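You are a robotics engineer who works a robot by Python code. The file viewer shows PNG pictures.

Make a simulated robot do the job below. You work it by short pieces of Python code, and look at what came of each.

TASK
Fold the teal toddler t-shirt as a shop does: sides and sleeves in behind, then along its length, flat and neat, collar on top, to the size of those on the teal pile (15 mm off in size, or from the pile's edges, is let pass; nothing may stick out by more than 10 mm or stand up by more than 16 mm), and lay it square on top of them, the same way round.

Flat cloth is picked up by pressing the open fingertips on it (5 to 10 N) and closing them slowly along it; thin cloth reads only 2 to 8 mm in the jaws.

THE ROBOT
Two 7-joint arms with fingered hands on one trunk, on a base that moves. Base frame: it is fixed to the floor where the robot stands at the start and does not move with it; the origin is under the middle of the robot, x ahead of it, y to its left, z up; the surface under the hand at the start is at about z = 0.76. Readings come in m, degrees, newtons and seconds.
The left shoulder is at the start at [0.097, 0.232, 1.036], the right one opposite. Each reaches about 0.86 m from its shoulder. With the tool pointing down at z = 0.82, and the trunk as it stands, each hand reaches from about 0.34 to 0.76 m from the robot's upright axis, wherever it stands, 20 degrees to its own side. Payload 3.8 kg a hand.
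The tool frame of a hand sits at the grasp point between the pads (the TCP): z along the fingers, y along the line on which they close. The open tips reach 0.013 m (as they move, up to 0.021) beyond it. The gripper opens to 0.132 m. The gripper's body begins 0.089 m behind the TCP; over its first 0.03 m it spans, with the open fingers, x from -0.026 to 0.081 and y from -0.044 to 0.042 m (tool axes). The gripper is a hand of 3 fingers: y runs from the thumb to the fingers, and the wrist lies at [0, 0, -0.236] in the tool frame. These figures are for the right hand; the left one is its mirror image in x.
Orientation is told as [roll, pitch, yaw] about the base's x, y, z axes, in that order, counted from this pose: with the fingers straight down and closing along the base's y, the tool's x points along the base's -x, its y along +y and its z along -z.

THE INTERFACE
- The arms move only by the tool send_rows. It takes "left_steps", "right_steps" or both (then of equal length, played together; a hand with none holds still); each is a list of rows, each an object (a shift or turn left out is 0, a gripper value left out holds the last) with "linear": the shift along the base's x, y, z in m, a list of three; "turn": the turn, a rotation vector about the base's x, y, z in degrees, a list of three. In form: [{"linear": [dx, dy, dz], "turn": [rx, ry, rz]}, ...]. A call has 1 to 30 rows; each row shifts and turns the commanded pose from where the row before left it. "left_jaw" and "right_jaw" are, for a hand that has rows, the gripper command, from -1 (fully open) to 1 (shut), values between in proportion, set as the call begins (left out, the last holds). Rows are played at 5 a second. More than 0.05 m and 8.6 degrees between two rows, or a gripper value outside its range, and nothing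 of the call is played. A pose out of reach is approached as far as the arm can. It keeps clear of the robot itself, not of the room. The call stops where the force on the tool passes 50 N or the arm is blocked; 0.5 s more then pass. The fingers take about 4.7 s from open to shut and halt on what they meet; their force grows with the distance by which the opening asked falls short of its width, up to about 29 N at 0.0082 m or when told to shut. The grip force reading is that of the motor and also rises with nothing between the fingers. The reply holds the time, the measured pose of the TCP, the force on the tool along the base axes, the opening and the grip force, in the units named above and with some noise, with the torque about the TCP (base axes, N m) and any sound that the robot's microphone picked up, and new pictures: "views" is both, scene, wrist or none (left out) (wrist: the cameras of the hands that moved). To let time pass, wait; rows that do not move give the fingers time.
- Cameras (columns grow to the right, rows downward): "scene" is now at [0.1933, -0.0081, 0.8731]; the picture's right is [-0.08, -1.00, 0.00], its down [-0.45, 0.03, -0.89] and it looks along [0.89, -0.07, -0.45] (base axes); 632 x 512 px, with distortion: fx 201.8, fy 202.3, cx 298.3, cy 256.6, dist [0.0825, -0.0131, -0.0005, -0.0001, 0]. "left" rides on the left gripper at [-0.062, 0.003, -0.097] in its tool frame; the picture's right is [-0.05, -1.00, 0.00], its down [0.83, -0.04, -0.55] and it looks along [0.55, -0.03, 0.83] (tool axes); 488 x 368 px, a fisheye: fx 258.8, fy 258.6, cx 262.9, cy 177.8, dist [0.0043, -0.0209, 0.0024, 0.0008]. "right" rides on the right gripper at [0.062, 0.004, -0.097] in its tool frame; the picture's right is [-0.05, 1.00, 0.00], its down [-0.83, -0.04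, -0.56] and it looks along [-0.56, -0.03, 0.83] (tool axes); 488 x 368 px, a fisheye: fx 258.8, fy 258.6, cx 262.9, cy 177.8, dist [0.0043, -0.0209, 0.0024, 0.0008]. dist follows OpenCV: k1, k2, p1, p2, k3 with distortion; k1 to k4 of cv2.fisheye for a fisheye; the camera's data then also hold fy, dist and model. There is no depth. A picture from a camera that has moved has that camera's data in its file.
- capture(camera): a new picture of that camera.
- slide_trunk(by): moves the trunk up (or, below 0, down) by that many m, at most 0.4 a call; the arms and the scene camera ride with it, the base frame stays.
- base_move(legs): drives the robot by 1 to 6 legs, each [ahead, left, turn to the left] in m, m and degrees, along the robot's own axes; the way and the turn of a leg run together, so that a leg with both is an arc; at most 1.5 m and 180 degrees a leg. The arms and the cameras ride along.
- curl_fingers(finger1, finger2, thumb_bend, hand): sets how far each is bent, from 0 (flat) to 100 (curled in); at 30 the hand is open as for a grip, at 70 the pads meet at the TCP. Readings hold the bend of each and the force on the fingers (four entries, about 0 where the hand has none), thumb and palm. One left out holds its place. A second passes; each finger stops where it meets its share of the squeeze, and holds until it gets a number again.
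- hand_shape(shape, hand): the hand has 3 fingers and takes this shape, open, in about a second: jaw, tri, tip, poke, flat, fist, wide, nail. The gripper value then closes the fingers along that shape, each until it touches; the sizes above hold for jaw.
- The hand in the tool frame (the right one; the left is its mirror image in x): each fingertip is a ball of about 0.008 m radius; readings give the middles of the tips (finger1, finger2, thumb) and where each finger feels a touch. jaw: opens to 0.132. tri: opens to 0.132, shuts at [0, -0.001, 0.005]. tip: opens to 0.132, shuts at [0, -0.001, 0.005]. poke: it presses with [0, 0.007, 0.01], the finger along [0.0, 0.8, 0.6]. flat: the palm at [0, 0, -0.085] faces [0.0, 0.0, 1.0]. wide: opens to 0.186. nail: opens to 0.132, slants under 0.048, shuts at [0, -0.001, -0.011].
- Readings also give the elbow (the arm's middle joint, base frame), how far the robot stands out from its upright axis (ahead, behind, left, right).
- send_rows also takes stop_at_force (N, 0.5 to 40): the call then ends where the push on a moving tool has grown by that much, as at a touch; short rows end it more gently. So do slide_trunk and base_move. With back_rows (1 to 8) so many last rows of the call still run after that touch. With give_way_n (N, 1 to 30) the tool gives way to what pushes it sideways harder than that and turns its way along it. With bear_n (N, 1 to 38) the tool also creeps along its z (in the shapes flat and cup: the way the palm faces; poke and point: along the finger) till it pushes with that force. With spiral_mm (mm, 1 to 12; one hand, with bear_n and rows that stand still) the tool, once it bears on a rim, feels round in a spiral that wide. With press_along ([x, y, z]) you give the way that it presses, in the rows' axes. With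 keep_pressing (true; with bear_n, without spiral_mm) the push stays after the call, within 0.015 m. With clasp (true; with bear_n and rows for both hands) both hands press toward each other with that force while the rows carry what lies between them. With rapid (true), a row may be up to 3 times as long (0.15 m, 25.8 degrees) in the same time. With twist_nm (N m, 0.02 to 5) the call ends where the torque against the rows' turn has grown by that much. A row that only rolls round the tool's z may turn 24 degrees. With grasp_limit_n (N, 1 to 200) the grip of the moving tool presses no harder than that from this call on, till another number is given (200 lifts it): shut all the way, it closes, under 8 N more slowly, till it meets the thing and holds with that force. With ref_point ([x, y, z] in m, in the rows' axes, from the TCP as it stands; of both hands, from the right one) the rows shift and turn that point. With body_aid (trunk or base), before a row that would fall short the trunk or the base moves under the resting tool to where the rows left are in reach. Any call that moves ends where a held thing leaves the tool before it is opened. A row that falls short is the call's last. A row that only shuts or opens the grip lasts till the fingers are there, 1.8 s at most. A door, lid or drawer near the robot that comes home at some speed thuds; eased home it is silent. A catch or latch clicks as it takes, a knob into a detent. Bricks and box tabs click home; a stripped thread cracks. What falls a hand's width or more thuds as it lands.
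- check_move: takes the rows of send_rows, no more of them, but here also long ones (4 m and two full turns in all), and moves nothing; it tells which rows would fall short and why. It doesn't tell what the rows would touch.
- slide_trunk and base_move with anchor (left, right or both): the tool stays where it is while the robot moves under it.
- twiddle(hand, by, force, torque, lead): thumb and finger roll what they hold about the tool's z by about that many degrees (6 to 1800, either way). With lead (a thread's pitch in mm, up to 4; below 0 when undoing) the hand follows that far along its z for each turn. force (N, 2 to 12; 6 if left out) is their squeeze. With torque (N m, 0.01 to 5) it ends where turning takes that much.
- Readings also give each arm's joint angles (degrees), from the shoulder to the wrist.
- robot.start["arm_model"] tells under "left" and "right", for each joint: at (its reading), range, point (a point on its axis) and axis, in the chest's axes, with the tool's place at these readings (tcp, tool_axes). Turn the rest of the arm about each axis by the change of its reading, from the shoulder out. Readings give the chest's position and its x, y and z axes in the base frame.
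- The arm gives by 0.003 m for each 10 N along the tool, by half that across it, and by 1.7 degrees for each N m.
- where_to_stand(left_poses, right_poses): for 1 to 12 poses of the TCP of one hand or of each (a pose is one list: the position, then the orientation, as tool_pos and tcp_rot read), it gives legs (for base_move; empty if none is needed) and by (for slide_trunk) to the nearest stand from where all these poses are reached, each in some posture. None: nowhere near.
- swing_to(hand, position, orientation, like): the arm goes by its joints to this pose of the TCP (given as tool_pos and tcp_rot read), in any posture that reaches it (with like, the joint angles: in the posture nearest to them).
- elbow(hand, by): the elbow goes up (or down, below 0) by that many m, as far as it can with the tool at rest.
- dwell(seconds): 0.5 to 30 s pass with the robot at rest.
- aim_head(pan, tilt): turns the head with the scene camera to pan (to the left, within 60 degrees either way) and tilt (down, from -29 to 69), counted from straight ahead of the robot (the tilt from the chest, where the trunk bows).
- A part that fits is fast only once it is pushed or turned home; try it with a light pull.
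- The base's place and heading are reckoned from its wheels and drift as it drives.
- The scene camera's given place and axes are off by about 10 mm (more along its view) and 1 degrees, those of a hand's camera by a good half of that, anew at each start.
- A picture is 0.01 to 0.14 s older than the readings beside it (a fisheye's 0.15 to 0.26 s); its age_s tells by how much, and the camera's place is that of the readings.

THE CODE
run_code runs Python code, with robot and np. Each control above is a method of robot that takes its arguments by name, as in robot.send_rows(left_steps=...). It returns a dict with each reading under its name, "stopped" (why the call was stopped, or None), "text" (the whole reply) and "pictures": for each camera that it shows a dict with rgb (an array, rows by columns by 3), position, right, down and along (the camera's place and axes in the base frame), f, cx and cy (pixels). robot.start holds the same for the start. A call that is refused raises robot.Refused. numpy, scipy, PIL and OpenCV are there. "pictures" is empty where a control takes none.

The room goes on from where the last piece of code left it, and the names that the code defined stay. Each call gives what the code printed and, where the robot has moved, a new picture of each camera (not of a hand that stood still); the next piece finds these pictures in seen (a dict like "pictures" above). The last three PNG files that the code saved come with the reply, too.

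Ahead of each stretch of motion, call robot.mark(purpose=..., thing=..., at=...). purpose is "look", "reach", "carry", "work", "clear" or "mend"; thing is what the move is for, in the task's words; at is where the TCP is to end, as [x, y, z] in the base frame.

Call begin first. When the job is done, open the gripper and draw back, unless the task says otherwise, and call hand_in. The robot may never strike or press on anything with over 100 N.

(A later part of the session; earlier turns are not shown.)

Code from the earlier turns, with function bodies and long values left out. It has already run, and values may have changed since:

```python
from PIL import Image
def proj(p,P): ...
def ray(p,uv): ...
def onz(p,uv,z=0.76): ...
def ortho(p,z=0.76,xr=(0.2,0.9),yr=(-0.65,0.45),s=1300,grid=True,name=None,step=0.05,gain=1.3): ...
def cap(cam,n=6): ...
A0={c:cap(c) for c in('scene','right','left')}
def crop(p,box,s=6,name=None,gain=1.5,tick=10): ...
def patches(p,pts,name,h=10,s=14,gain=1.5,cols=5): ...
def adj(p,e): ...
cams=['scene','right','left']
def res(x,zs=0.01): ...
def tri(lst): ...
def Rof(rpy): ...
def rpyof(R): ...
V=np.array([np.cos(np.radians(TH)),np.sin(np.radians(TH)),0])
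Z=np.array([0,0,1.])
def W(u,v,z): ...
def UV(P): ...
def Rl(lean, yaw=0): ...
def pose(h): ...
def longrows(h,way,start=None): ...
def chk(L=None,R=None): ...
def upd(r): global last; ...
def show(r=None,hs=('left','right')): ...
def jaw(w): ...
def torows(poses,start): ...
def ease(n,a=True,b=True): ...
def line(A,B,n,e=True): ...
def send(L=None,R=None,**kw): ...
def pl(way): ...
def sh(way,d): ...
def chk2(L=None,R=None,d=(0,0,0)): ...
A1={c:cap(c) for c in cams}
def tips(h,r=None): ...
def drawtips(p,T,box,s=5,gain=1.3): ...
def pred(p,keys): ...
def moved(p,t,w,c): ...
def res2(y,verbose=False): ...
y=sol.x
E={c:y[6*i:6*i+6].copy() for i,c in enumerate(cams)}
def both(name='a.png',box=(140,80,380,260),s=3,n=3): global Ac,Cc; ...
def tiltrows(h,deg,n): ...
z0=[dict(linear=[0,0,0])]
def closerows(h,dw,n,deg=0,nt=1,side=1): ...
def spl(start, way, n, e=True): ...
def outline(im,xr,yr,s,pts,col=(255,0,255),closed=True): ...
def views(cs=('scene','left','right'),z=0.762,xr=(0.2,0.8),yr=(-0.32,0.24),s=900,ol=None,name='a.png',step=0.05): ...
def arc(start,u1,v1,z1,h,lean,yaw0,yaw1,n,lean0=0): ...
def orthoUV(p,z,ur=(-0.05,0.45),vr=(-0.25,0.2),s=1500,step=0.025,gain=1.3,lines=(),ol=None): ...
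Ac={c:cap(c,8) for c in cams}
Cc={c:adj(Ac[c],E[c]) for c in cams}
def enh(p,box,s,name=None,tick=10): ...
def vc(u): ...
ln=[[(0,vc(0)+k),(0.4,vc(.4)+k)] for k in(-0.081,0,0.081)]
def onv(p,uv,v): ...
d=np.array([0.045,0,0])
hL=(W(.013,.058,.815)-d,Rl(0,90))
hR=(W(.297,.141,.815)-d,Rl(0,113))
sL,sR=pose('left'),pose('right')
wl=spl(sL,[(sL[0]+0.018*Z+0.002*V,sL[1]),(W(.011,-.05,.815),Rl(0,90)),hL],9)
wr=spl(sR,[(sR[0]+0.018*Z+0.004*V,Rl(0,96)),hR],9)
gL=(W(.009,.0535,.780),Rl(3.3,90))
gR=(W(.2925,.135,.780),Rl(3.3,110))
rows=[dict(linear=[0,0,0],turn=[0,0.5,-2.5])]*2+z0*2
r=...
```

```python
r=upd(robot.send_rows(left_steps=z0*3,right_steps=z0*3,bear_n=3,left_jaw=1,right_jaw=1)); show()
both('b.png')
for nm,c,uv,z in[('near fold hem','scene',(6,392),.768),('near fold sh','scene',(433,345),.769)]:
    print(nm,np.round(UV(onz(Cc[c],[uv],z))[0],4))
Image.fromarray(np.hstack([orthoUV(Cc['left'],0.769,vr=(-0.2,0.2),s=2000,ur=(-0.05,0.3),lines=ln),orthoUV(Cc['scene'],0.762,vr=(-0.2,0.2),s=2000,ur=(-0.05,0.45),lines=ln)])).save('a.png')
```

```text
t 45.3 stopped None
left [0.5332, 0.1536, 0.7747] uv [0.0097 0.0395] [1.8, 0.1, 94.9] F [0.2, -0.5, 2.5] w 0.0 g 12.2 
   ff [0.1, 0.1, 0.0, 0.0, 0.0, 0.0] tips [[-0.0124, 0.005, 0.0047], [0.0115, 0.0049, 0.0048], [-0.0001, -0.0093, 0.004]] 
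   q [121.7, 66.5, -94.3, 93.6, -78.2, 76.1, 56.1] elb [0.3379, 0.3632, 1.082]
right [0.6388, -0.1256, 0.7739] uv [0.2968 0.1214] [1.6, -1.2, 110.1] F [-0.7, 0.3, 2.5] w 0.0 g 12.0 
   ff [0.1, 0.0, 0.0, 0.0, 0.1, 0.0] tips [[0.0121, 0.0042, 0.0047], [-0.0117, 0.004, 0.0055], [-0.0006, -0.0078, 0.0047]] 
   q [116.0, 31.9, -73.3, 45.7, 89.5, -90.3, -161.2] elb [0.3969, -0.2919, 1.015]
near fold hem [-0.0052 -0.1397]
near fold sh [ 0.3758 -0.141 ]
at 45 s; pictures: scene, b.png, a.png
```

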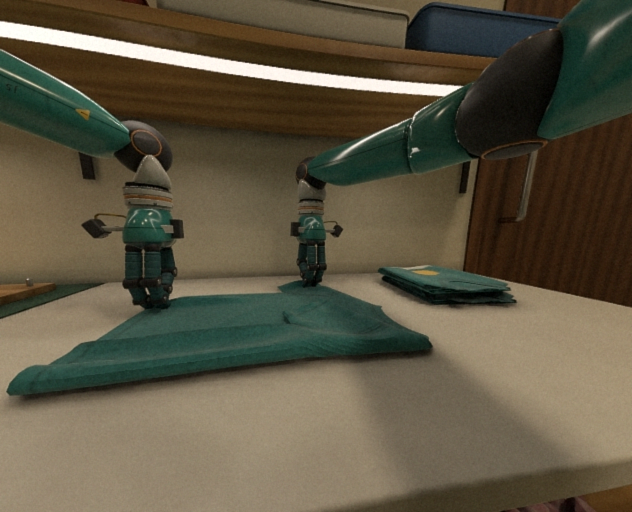

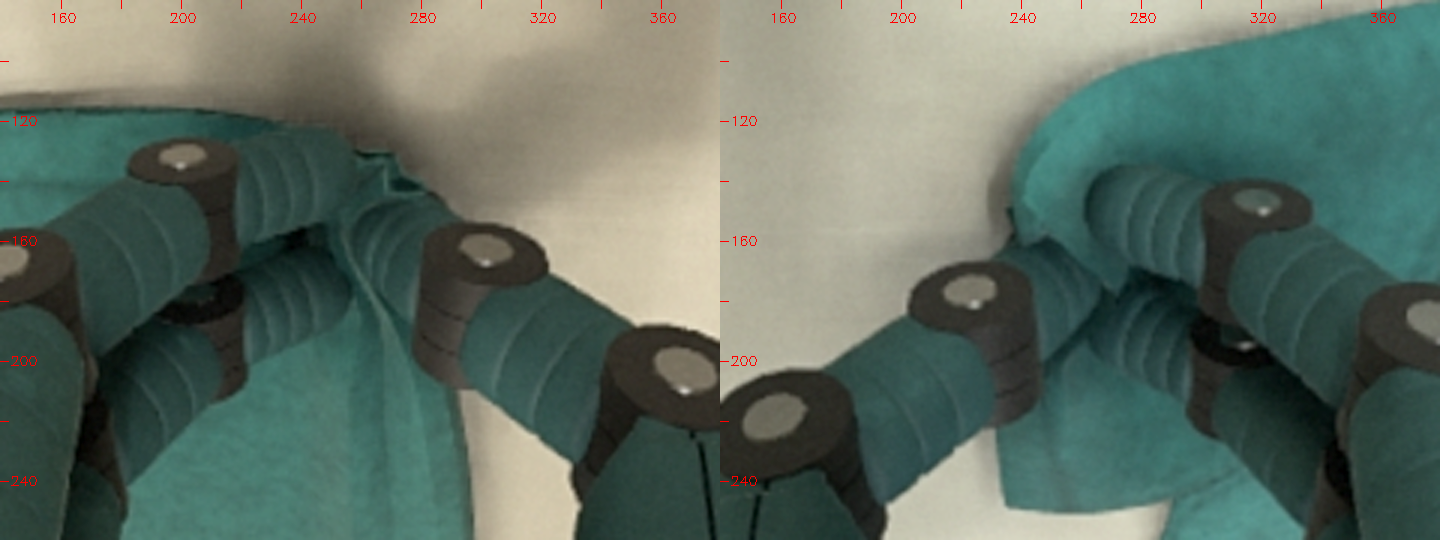

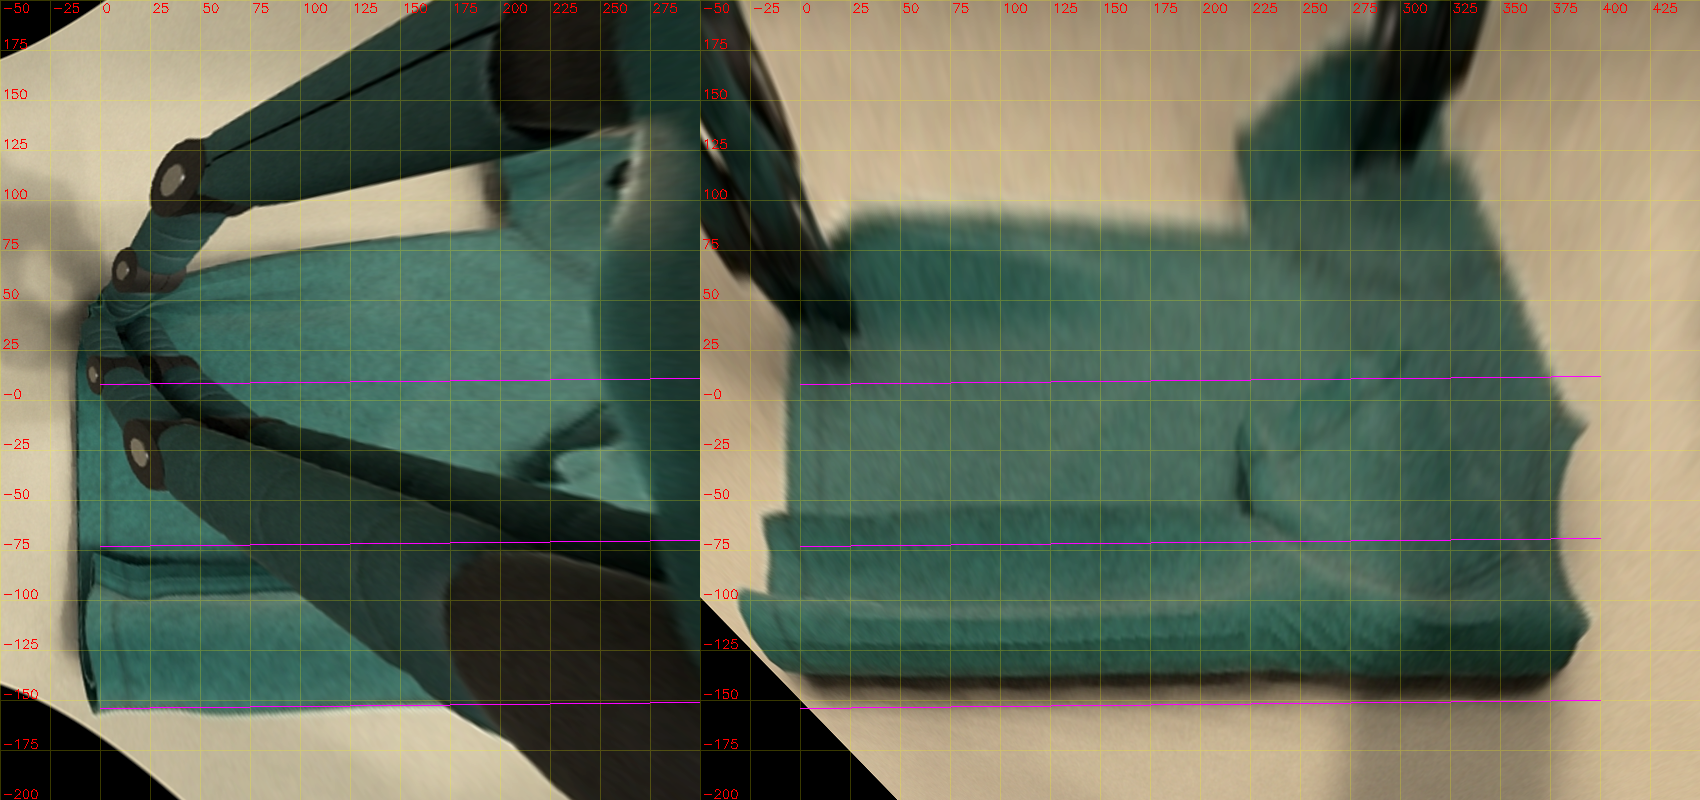

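```python
def vc(u): return -0.0725+0.0055*u/0.4
ln=[[(0,vc(0)+k),(0.4,vc(.4)+k)] for k in(-0.081,0,0.081)]
n=18
wl=arc(pose('left'),0.009,-0.024,0.787,0.019,-32,90,90,n,lean0=1.8)
wr=arc(pose('right'),0.297,-0.096,0.795,0.062,-20,105.2,72,n,lean0=1.8)
chk2(wl,wr)
print(np.round([np.r_[UV(p-0.24*R[:,2])[1],(p-0.24*R[:,2])[2]+0.04] for p,R in wr],3).tolist())
robot.mark(purpose='work',thing='far side and sleeve of the teal t-shirt, folded in',at=[float(a) for a in wr[-1][0]])
send(wl,wr); show()
both('b.png',box=(60,40,440,330),s=2)
crop(Ac['scene'],(0,250,480,420),3,'c.png',gain=1.7)
Image.fromarray(np.vstack([orthoUV(Cc[c],0.769,vr=(-0.2,0.075),s=2000,ur=(-0.05,0.45),lines=ln) for c in('left','right')])).save('a.png')
```

```text
every row is in reach
[[0.122, 1.063], [0.113, 1.073], [0.102, 1.084], [0.087, 1.094], [0.07, 1.104], [0.049, 1.113], [0.026, 1.119], [0.001, 1.123], [-0.025, 1.123], [-0.051, 1.121], [-0.077, 1.115], [-0.1, 1.108], [-0.12, 1.1], [-0.137, 1.091], [-0.152, 1.082], [-0.163, 1.074], [-0.172, 1.066], [-0.178, 1.061]]
t 49.3 stopped None
left [0.4697, 0.1496, 0.7855] uv [ 0.0084 -0.0241] [-32.1, -0.3, 94.8] F [-1.0, 0.2, -0.2] w 0.0 g 11.8 
   ff [0.1, 0.0, 0.0, 0.0, 0.0, 0.0] tips [[-0.0121, 0.0038, 0.0044], [0.0115, 0.0049, 0.0048], [0.0003, -0.0084, 0.0026]] 
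   q [121.4, 78.4, -98.8, 138.1, -127.6, 73.3, 101.3] elb [0.2938, 0.4139, 1.0909]
right [0.4217, -0.1439, 0.7933] uv [ 0.2969 -0.0965] [-18.8, -6.0, 77.7] F [0.1, 0.6, -0.1] w 0.0 g 12.2 
   ff [0.1, 0.1, 0.0, 0.1, 0.1, 0.1] tips [[0.0121, 0.0042, 0.0047], [-0.0117, 0.004, 0.0055], [-0.0006, -0.0078, 0.0047]] 
   q [109.0, 60.4, -72.8, 133.4, 69.1, -88.8, -68.5] elb [0.3519, -0.4492, 1.028]
at 49 s; pictures: scene, right, left, b.png, c.png, a.png
```

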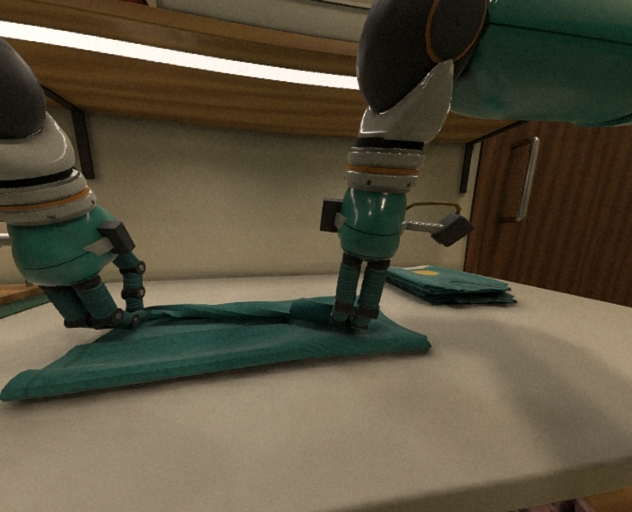

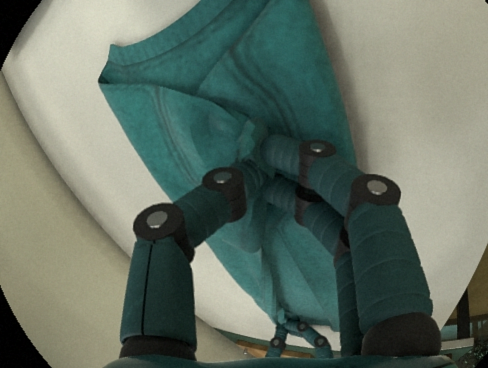

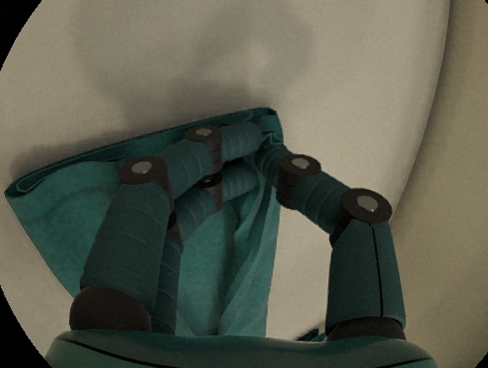

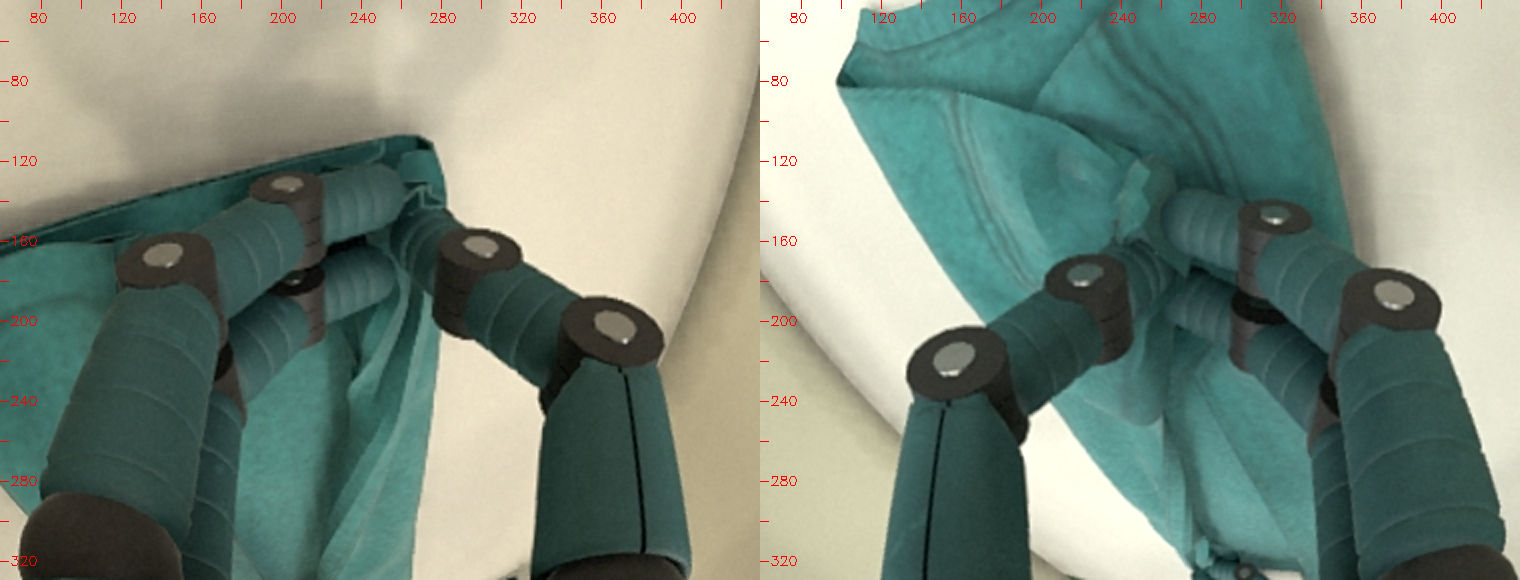

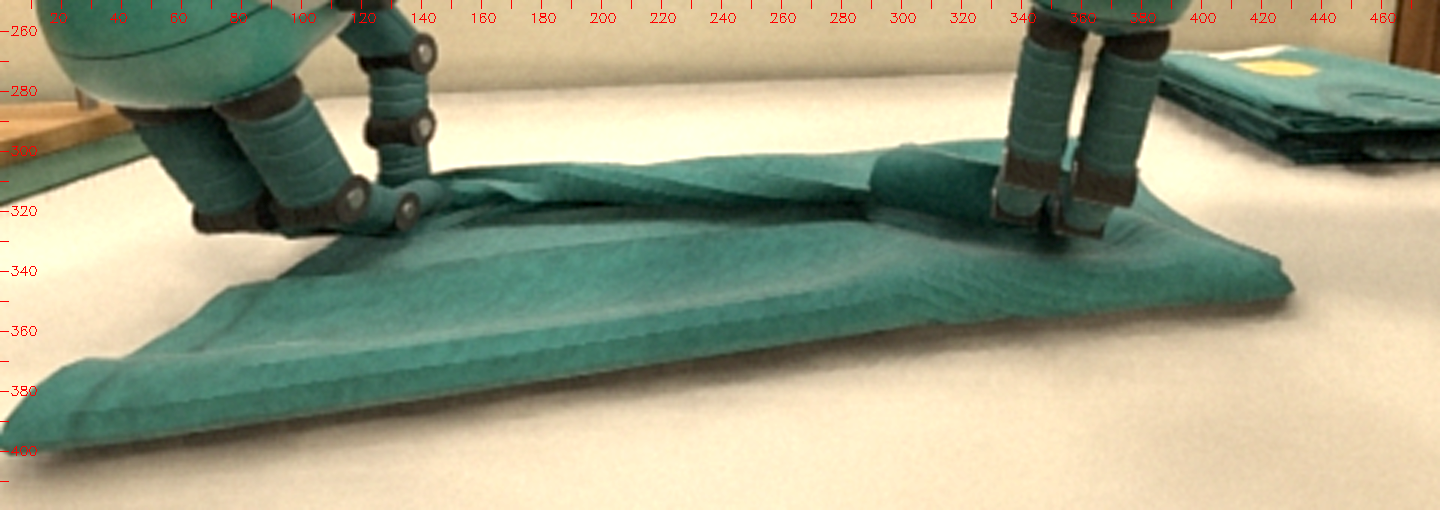

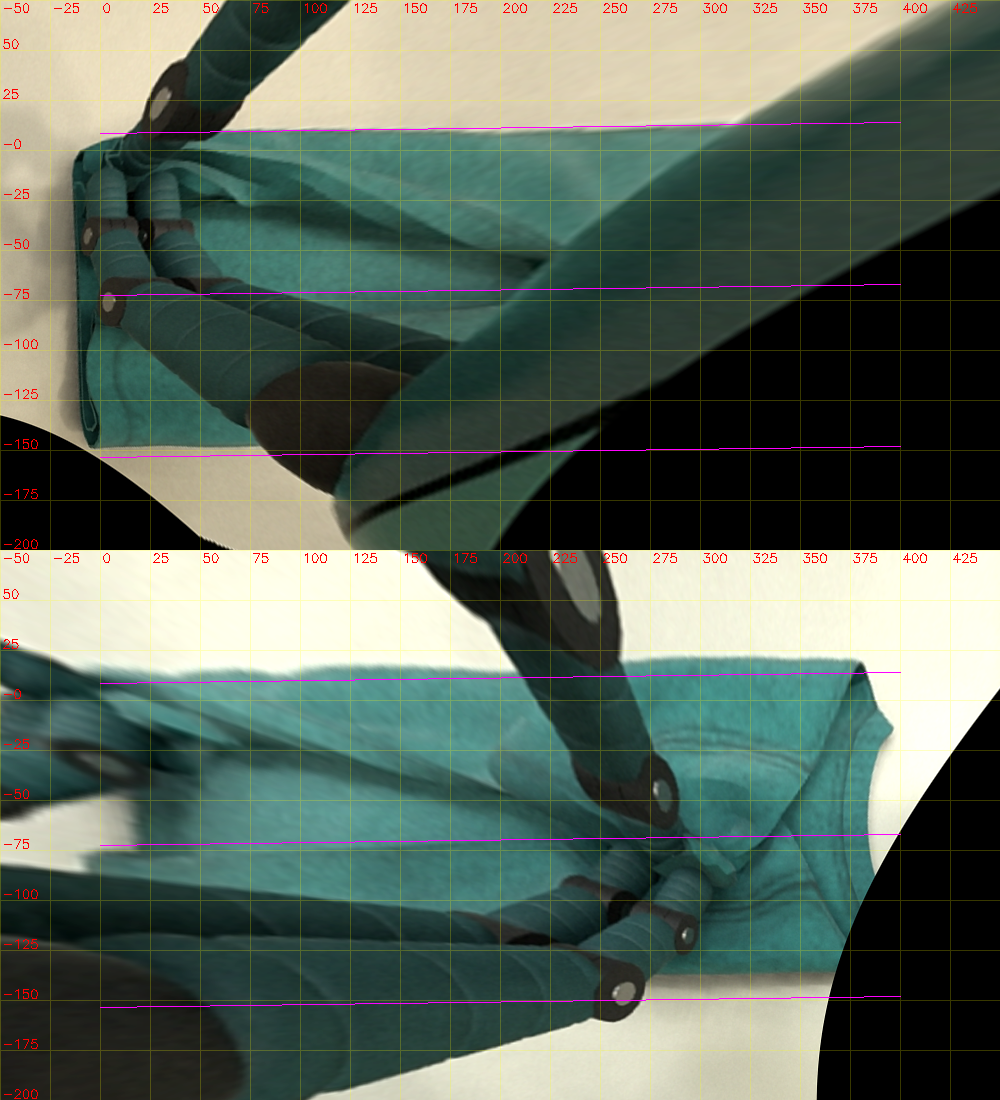

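```python
sL,sR=pose('left'),pose('right')
gl=(sL[0]-0.004*V+0.003*Z,sL[1]); gr=(sR[0]-0.002*V+0.001*Z,sR[1])
robot.mark(purpose='clear',thing='far side and sleeve of the teal t-shirt',at=[float(a) for a in gr[0]])
send(line(sL,gl,6),line(sR,gr,6),left_jaw=jaw(0.028),right_jaw=jaw(0.034)); show()
Ac={c:cap(c,6) for c in cams}; Cc={c:adj(Ac[c],E[c]) for c in cams}
Image.fromarray(np.hstack([enh(Ac['left'],(130,80,350,340),3.5,tick=20),enh(Ac['right'],(130,60,350,320),3.5,tick=20)])).save('a.png')
crop(Ac['scene'],(60,270,440,380),4,'c.png',gain=1.7);
```

```text
t 51.8 stopped None
left [0.4659, 0.1496, 0.7895] uv [ 0.0081 -0.0279] [-32.0, -0.3, 94.8] F [-0.2, 0.5, 1.5] w 0.027 g 0.1 
   ff [0.1, 0.1, 0.0, 0.0, 0.1, 0.0] tips [[-0.0119, 0.0229, 0.0068], [0.0125, 0.0237, 0.0056], [0.0007, -0.0233, 0.0041]] 
   q [121.8, 78.8, -98.4, 138.9, -126.9, 73.8, 101.3] elb [0.2922, 0.4149, 1.093]
right [0.4198, -0.1436, 0.7944] uv [ 0.2964 -0.0983] [-18.8, -6.0, 77.8] F [0.2, 0.3, -0.2] w 0.0355 g 0.0 
   ff [0.0, 0.1, 0.0, 0.1, 0.1, 0.0] tips [[0.0118, 0.0247, 0.0049], [-0.0119, 0.0254, 0.0051], [0.0011, -0.026, 0.0034]] 
   q [109.1, 60.4, -72.7, 133.7, 69.3, -89.0, -68.2] elb [0.3518, -0.449, 1.0289]
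at 52 s; pictures: scene, right, left, a.png, c.png
```

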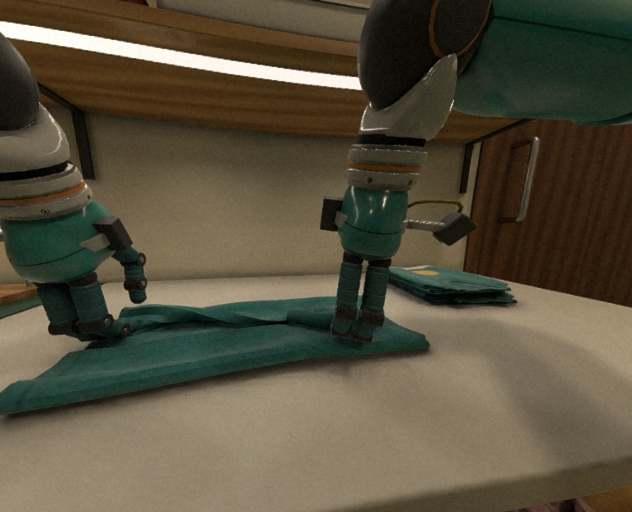

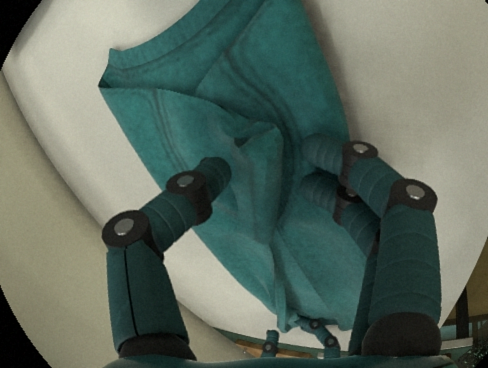

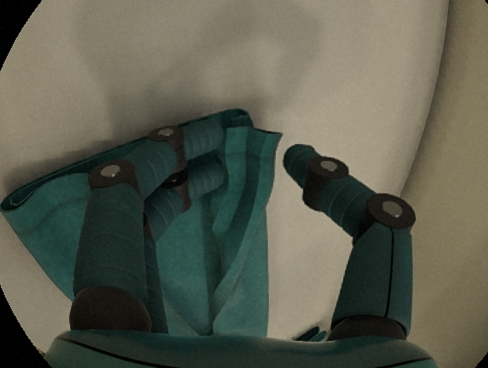

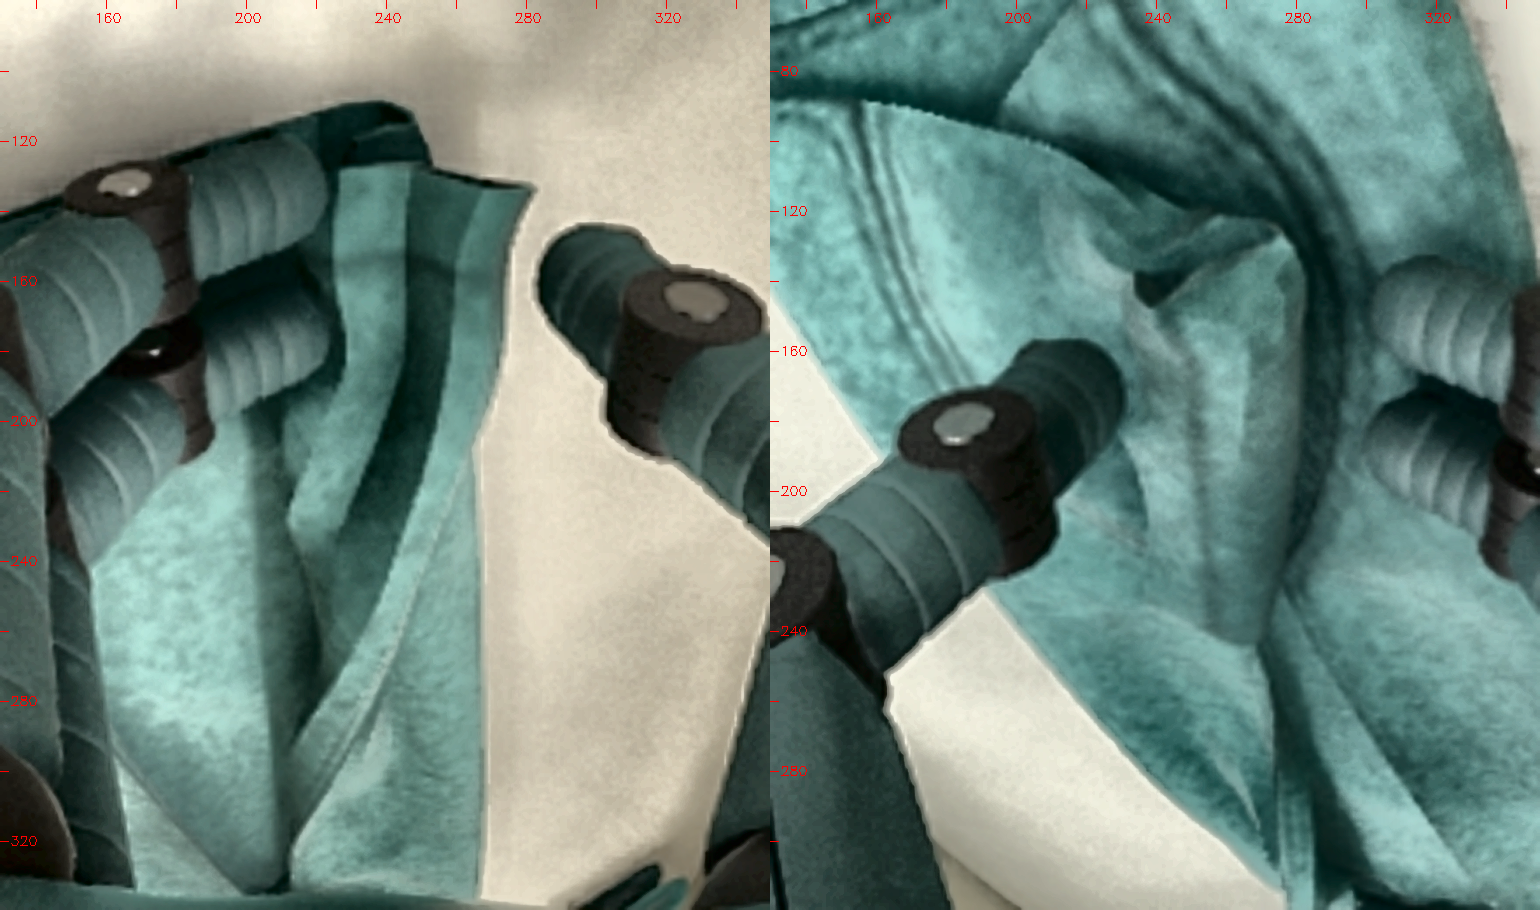

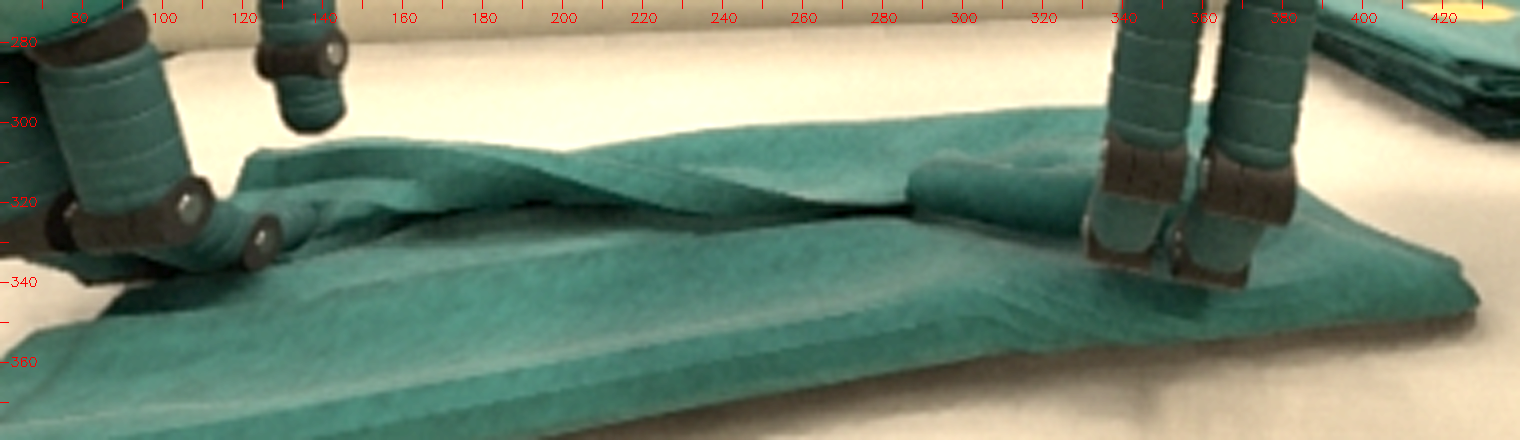

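```python
def T(lst,nm=''):
    X,e=tri([(Cc[c],uv) for c,uv in lst]); print(nm,np.round(UV(X),4),X[2],e); return X
T([('scene',(121,308)),('left',(282,133))],'lip corner')
T([('scene',(287,314)),('right',(268,244))],'cuff roll end')
T([('scene',(287,322)),('left',(213,330))],'armpit')
T([('scene',(429,344)),('right',(283,-12))],'x')
for nm,c,uv,z in[('hinge hem','left',(226,128),.776),('far fold hem','left',(247,112),.768),('near fold hem','left',(1,209),.768),('hinge mid','left',(212,228),.774),('cuff tip','right',(233,138),.786),('cuff hinge top','right',(280,130),.782),('cuff hinge mid','right',(281,200),.782),('SF1','right',(253,243),.785),('cuff edge mid','right',(238,200),.786),('far sh','right',(98,86),.772),('collar far','right',(109,48),.763),('near edge','right',(340,110),.77)]:
    print(nm,np.round(UV(onz(Cc[c],[uv],z))[0],4))
for h in('left','right'): print(h,np.round(UV(tips(h)),4).tolist(),np.round(tips(h)[:,2],4))
```

```text
lip corner [-0.0046 -0.0108] 0.7857 [array([ 1.3, -1.4]), array([-3.3, -2.4])]
cuff roll end [ 0.2209 -0.0651] 0.78 [array([0., 0.]), array([-0. ,  0.1])]
armpit [ 0.2214 -0.0602] 0.7663 [array([ 0. , -0.1]), array([-0.1, -0. ])]
x [ 0.3781 -0.1295] 0.7647 [array([-2.5, -0.9]), array([ 2.2, -4.2])]
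hinge hem [-0.0072 -0.0357]
far fold hem [-0.0104 -0.0195]
near fold hem [ 0.0051 -0.1621]
hinge mid [ 0.0574 -0.0468]
cuff tip [ 0.3158 -0.0835]
cuff hinge top [ 0.3133 -0.1077]
cuff hinge mid [ 0.2679 -0.0925]
SF1 [ 0.2284 -0.057 ]
cuff edge mid [ 0.2735 -0.0662]
far sh [0.3768 0.0162]
collar far [ 0.3963 -0.0046]
near edge [ 0.3129 -0.1364]
left [[-0.0039, -0.0437], [0.0205, -0.045], [0.0088, -0.0059]] [0.7717 0.7721 0.7984]
right [[0.3, -0.1222], [0.2772, -0.1159], [0.3055, -0.0742]] [0.7806 0.7827 0.7994]
at 52 s; pictures: none, as the robot has not moved
```

```python
sL,sR=pose('left'),pose('right')
l0=(sL[0]+0.015*V,sL[1])
robot.mark(purpose='mend',thing='hem end of the teal t-shirt',at=[float(a) for a in l0[0]])
send(line(sL,l0,4),None); show(None,['left'])
both('b.png',box=(0,40,440,330),s=2)
Image.fromarray(np.vstack([orthoUV(Cc[c],0.769,vr=(-0.2,0.075),s=2000,ur=(-0.05,0.45),lines=ln) for c in('left','right')])).save('a.png')
```

```text
t 53.0 stopped None
left [0.4807, 0.1506, 0.7888] uv [ 0.0083 -0.013 ] [-31.9, -0.3, 94.7] F [-1.3, 0.6, 0.3] w 0.0283 g 0.1 
   ff [0.1, 0.0, 0.1, 0.0, 0.0, 0.1] tips [[-0.0125, 0.0216, 0.0047], [0.0115, 0.0215, 0.0048], [0.0007, -0.0233, 0.0041]] 
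   q [121.5, 78.4, -98.0, 135.9, -126.1, 72.4, 99.0] elb [0.294, 0.413, 1.0921]
at 53 s; pictures: scene, left, b.png, a.png
```

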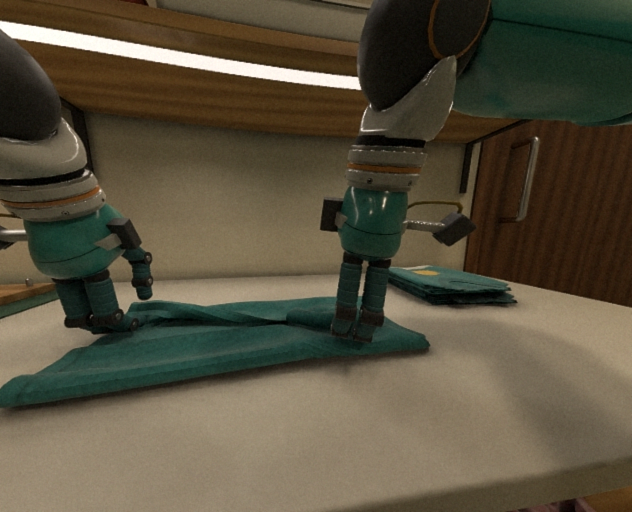

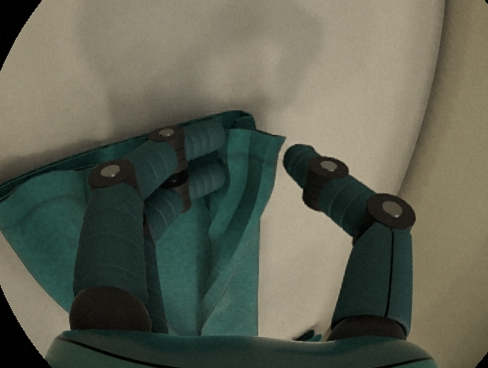

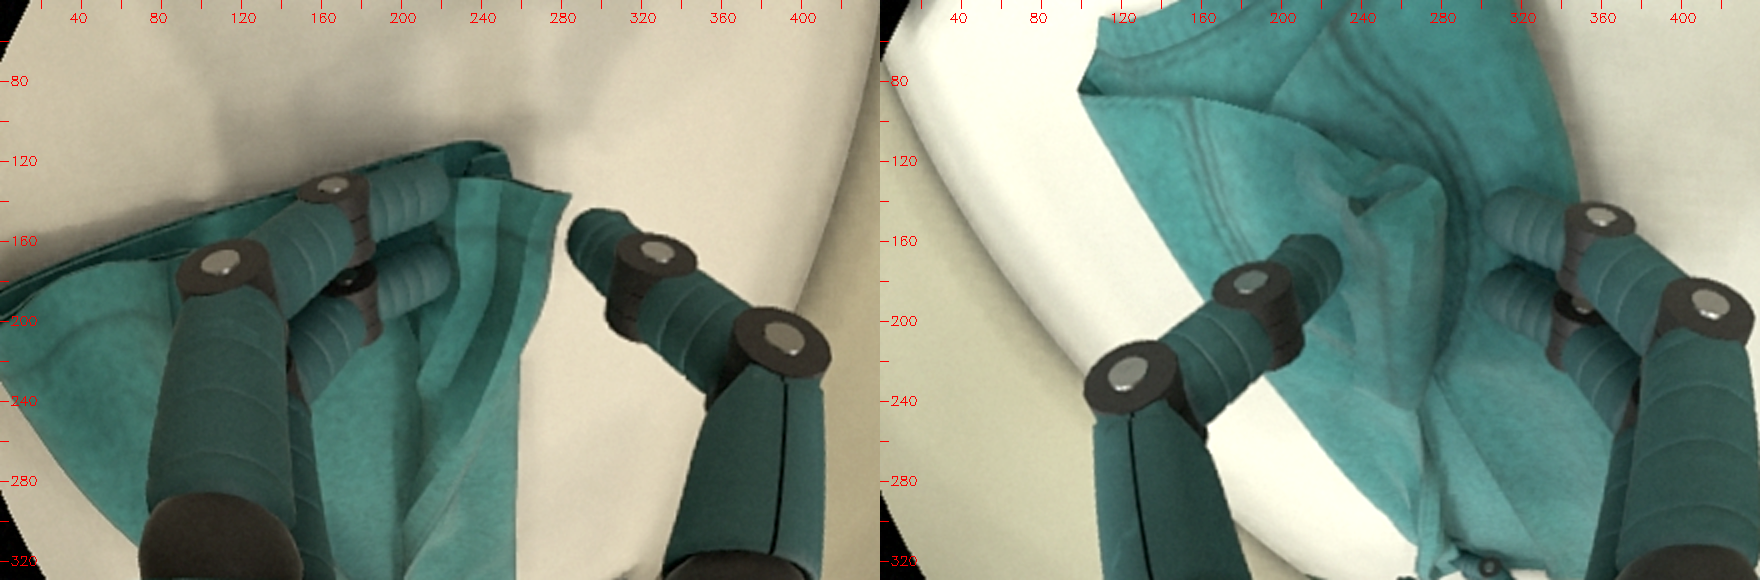

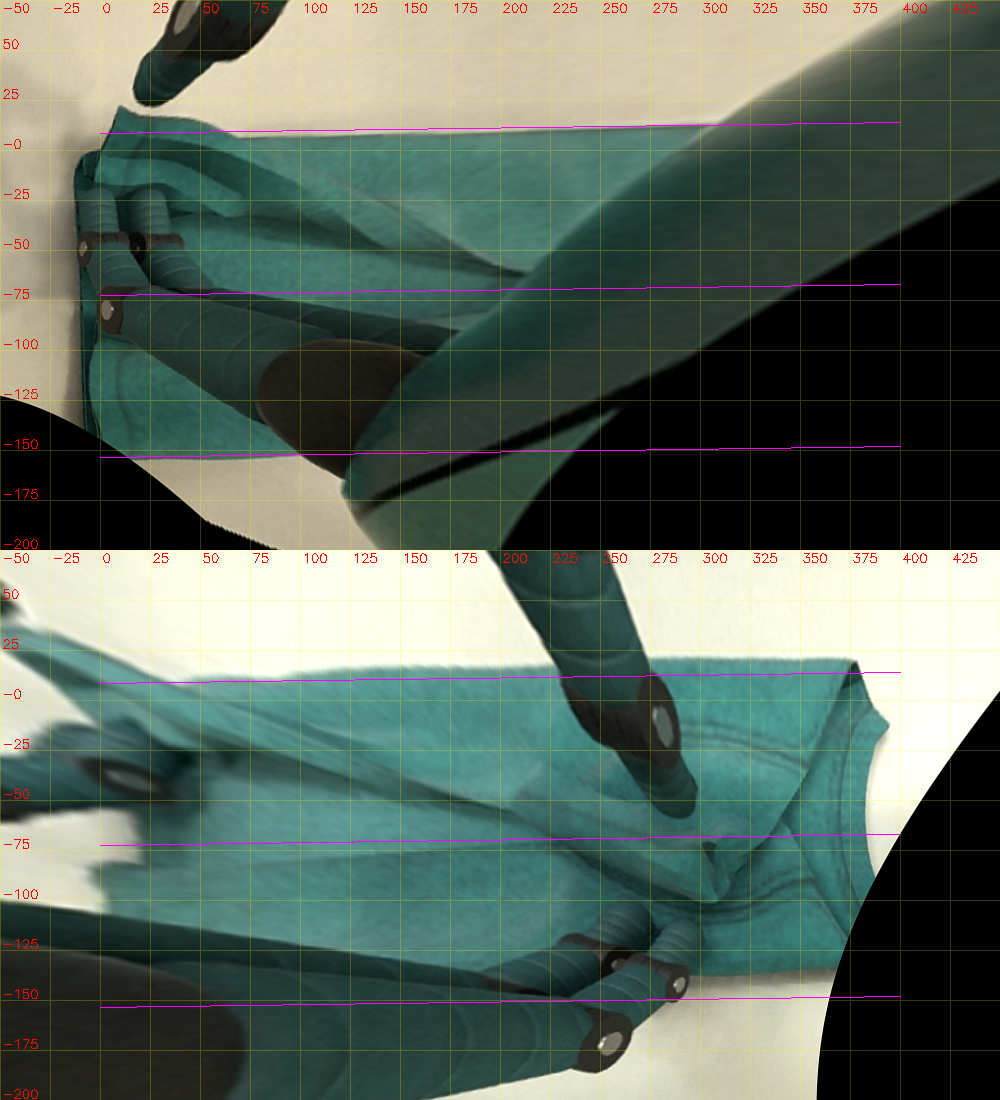

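```python
def bythumb(u,v,z,R,w): return (W(u,v,z)-R@np.array([0,-(0.009+w/2),0.004]),R)
sL,sR=pose('left'),pose('right')
wL=0.046; wR=0.046
la=bythumb(.010,.020,.800,Rl(-12,90),wL); lb=bythumb(.012,.019,.7815,Rl(8,90),wL)
lp=[bythumb(.012,0.0,.783,Rl(8,90),wL),bythumb(.013,-.02,.7865,Rl(8,90),wL),bythumb(.015,-.052,.785,Rl(8,90),wL)]
ra=bythumb(.297,-.053,.803,Rl(-3,70),wR); rb=bythumb(.293,-.052,.787,Rl(10,68),wR)
rp=[bythumb(.284,-.075,.788,Rl(10,68),wR),bythumb(.274,-.098,.790,Rl(10,68),wR),bythumb(.262,-.128,.788,Rl(10,68),wR)]
wl=spl(sL,[la,lb],8)+spl(lb,lp,9); wr=spl(sR,[ra,rb],8)+spl(rb,rp,9)
chk2(wl,wr)
print(np.round([np.r_[UV(p+R@[0,.031,.005]),(p+R@[0,.031,.005])[2]] for p,R in wl[:8]],3).tolist())
robot.mark(purpose='work',thing='edge and cuff of the far flap, stroked flat',at=[float(a) for a in wr[-1][0]])
send(wl,wr,left_jaw=jaw(wL),right_jaw=jaw(wR)); show()
both('b.png',box=(0,40,440,330),s=2)
crop(Ac['scene'],(0,270,460,420),3,'c.png',gain=1.7)
Image.fromarray(np.vstack([orthoUV(Cc[c],0.769,vr=(-0.2,0.075),s=2000,ur=(-0.05,0.45),lines=ln) for c in('left','right')])).save('a.png')
```

```text
every row is in reach
[[0.008, -0.038, 0.772], [0.009, -0.039, 0.777], [0.009, -0.04, 0.781], [0.01, -0.041, 0.785], [0.01, -0.042, 0.788], [0.011, -0.043, 0.79], [0.012, -0.043, 0.79], [0.012, -0.044, 0.789]]
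t 57.0 stopped None
left [0.4116, 0.1385, 0.793] uv [ 0.0146 -0.0829] [7.7, 0.1, 95.0] F [0.7, 0.2, 0.3] w 0.0457 g 0.0 
   ff [0.0, 0.1, 0.0, 0.0, 0.0, 0.1] tips [[-0.012, 0.031, 0.0046], [0.012, 0.0303, 0.005], [0.0008, -0.0315, 0.0042]] 
   q [125.8, 75.1, -95.7, 117.8, -74.4, 76.5, 70.8] elb [0.307, 0.3962, 1.105]
right [0.3576, -0.1029, 0.7971] uv [ 0.2506 -0.1569] [9.1, 3.2, 73.1] F [-0.3, 0.0, 0.4] w 0.0465 g 0.1 
   ff [0.0, 0.0, 0.0, 0.0, 0.0, 0.0] tips [[0.0118, 0.031, 0.0044], [-0.0123, 0.0309, 0.0055], [-0.0004, -0.0317, 0.0041]] 
   q [111.2, 50.7, -70.3, 117.6, 99.6, -91.8, -70.9] elb [0.3762, -0.3991, 1.022]
at 57 s; pictures: scene, right, left, b.png, c.png, a.png
```

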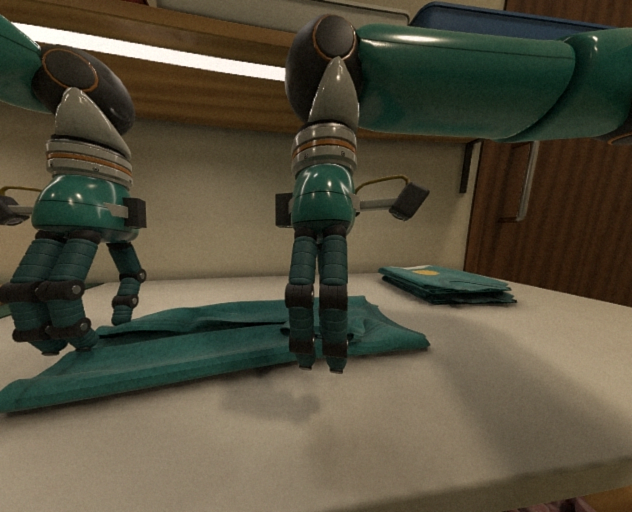

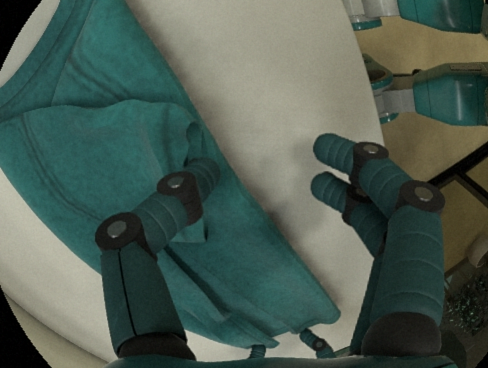

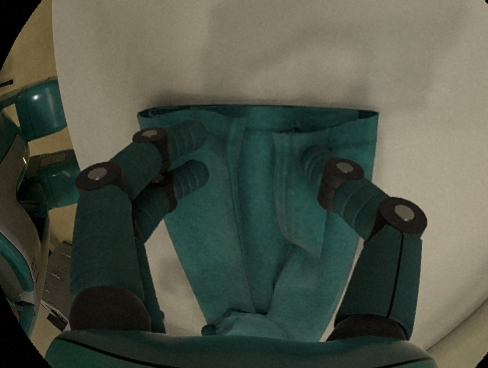

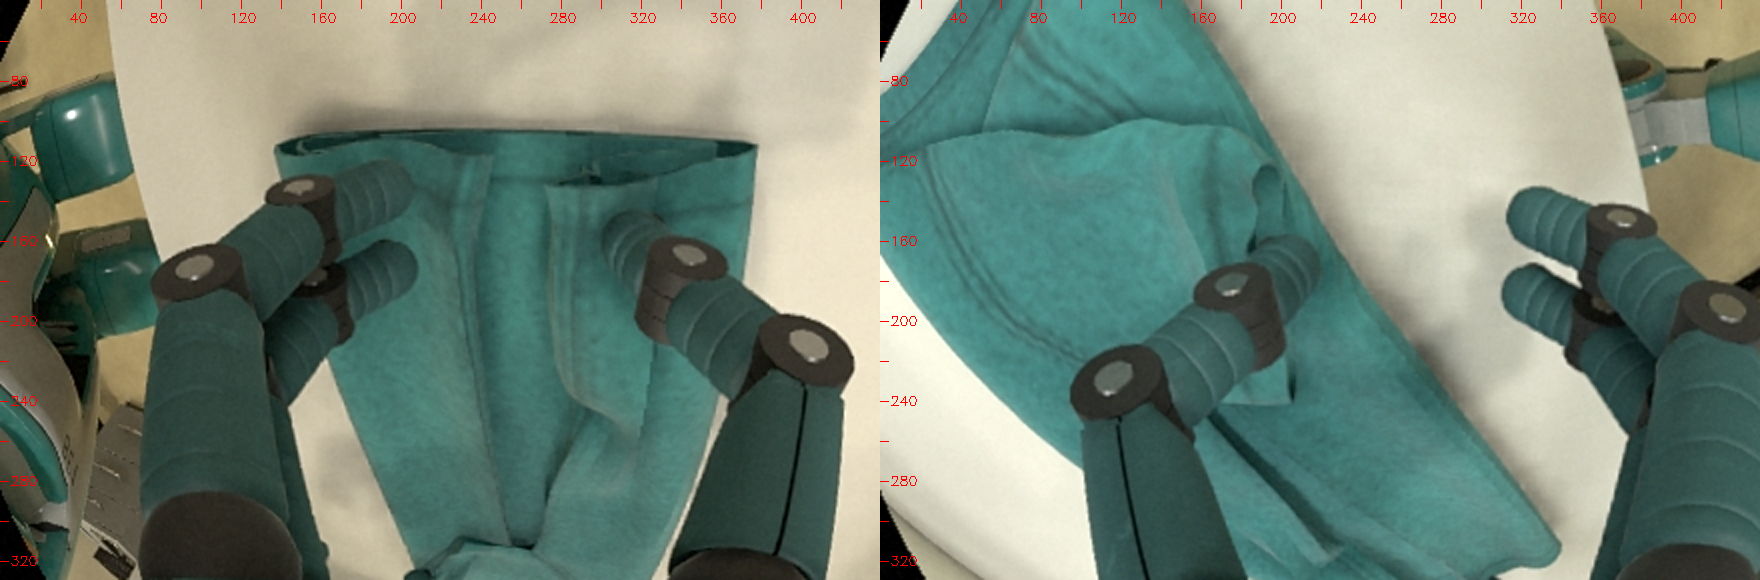

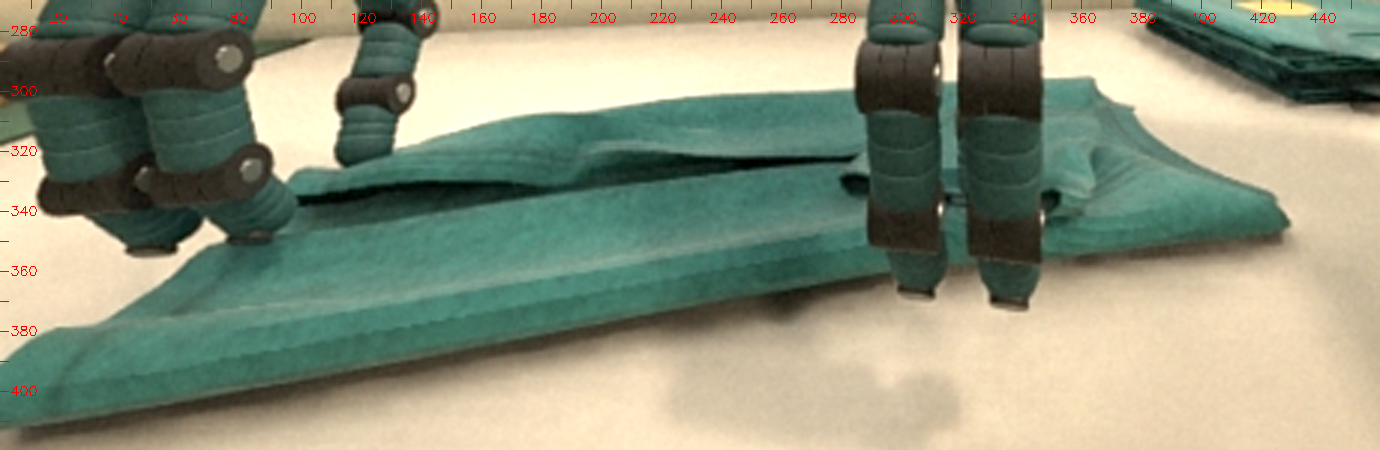

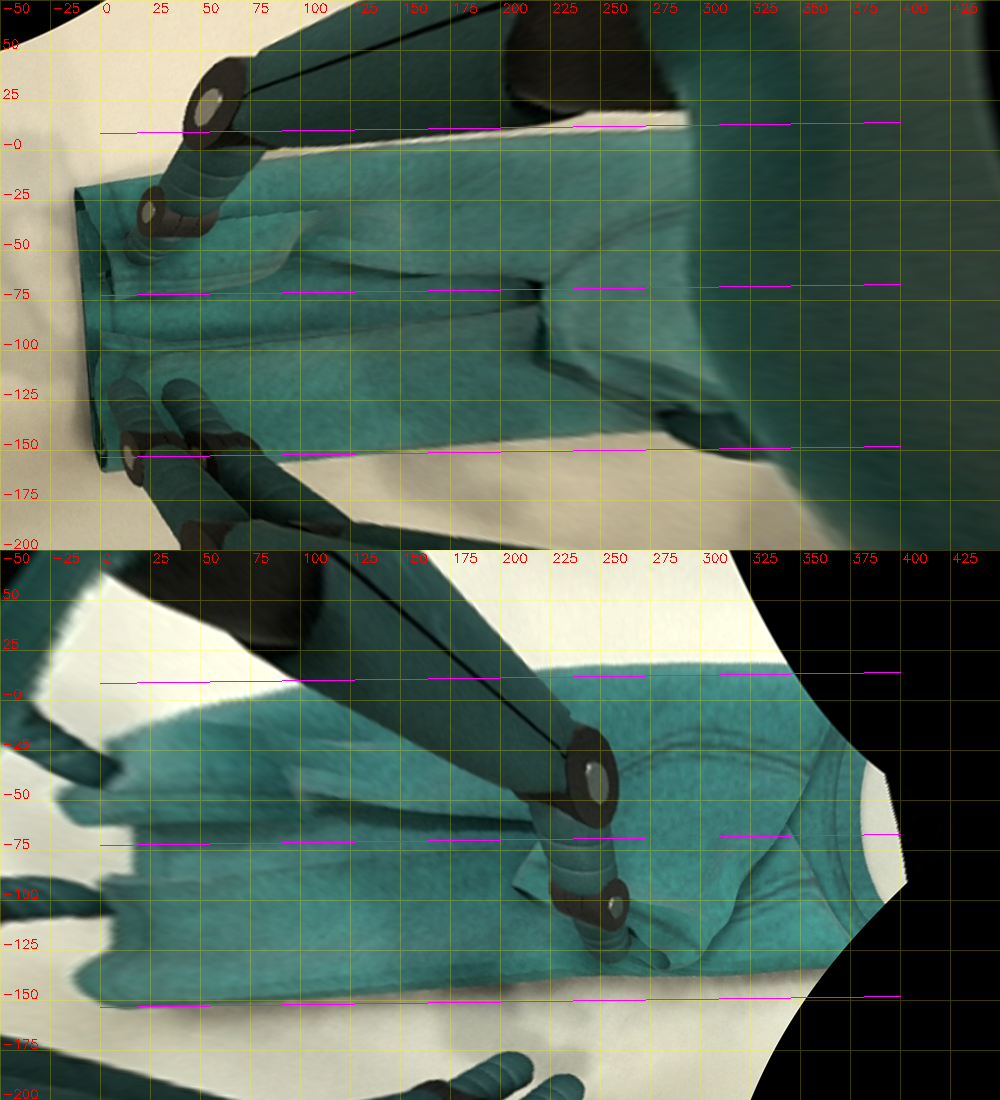

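```python
g=y[24:30]
Q1=moved(adj(A1['right'],E['right']),g[:3],g[3:],A1['right']['position'])
Q0=moved(moved(adj(A0['right'],E['right']),g[:3],g[3:],A0['right']['position']),np.r_[y[42:44],0],[0,0,y[44]],np.zeros(3))
S0=moved(adj(A0['scene'],E['scene']),np.r_[y[42:44],0],[0,0,y[44]],np.zeros(3)); S1=adj(A1['scene'],E['scene'])
print('sun',tri([(S0,(466,186.3)),(Q0,(149.5,221)),(Q1,(181.5,246.5)),(S1,(423.5,183.7))]))
a=orthoUV(Q1,0.790,ur=(0.44,0.70),vr=(-0.05,0.21),s=2700,step=0.02); b=orthoUV(Q0,0.790,ur=(0.44,0.70),vr=(-0.05,0.21),s=2700,step=0.02)
Image.fromarray(np.hstack([a,b])).save('a.png')
crop(Cc['scene'],(370,255,530,315),9,'b.png',gain=2.2);
```

```text
sun (array([ 0.6469, -0.4042,  0.7922]), [array([0.5, 0.2]), array([-1.2, -0. ]), array([ 0.2, -0.2]), array([-1.4, -0.1])])
at 57 s; pictures: a.png, b.png
```

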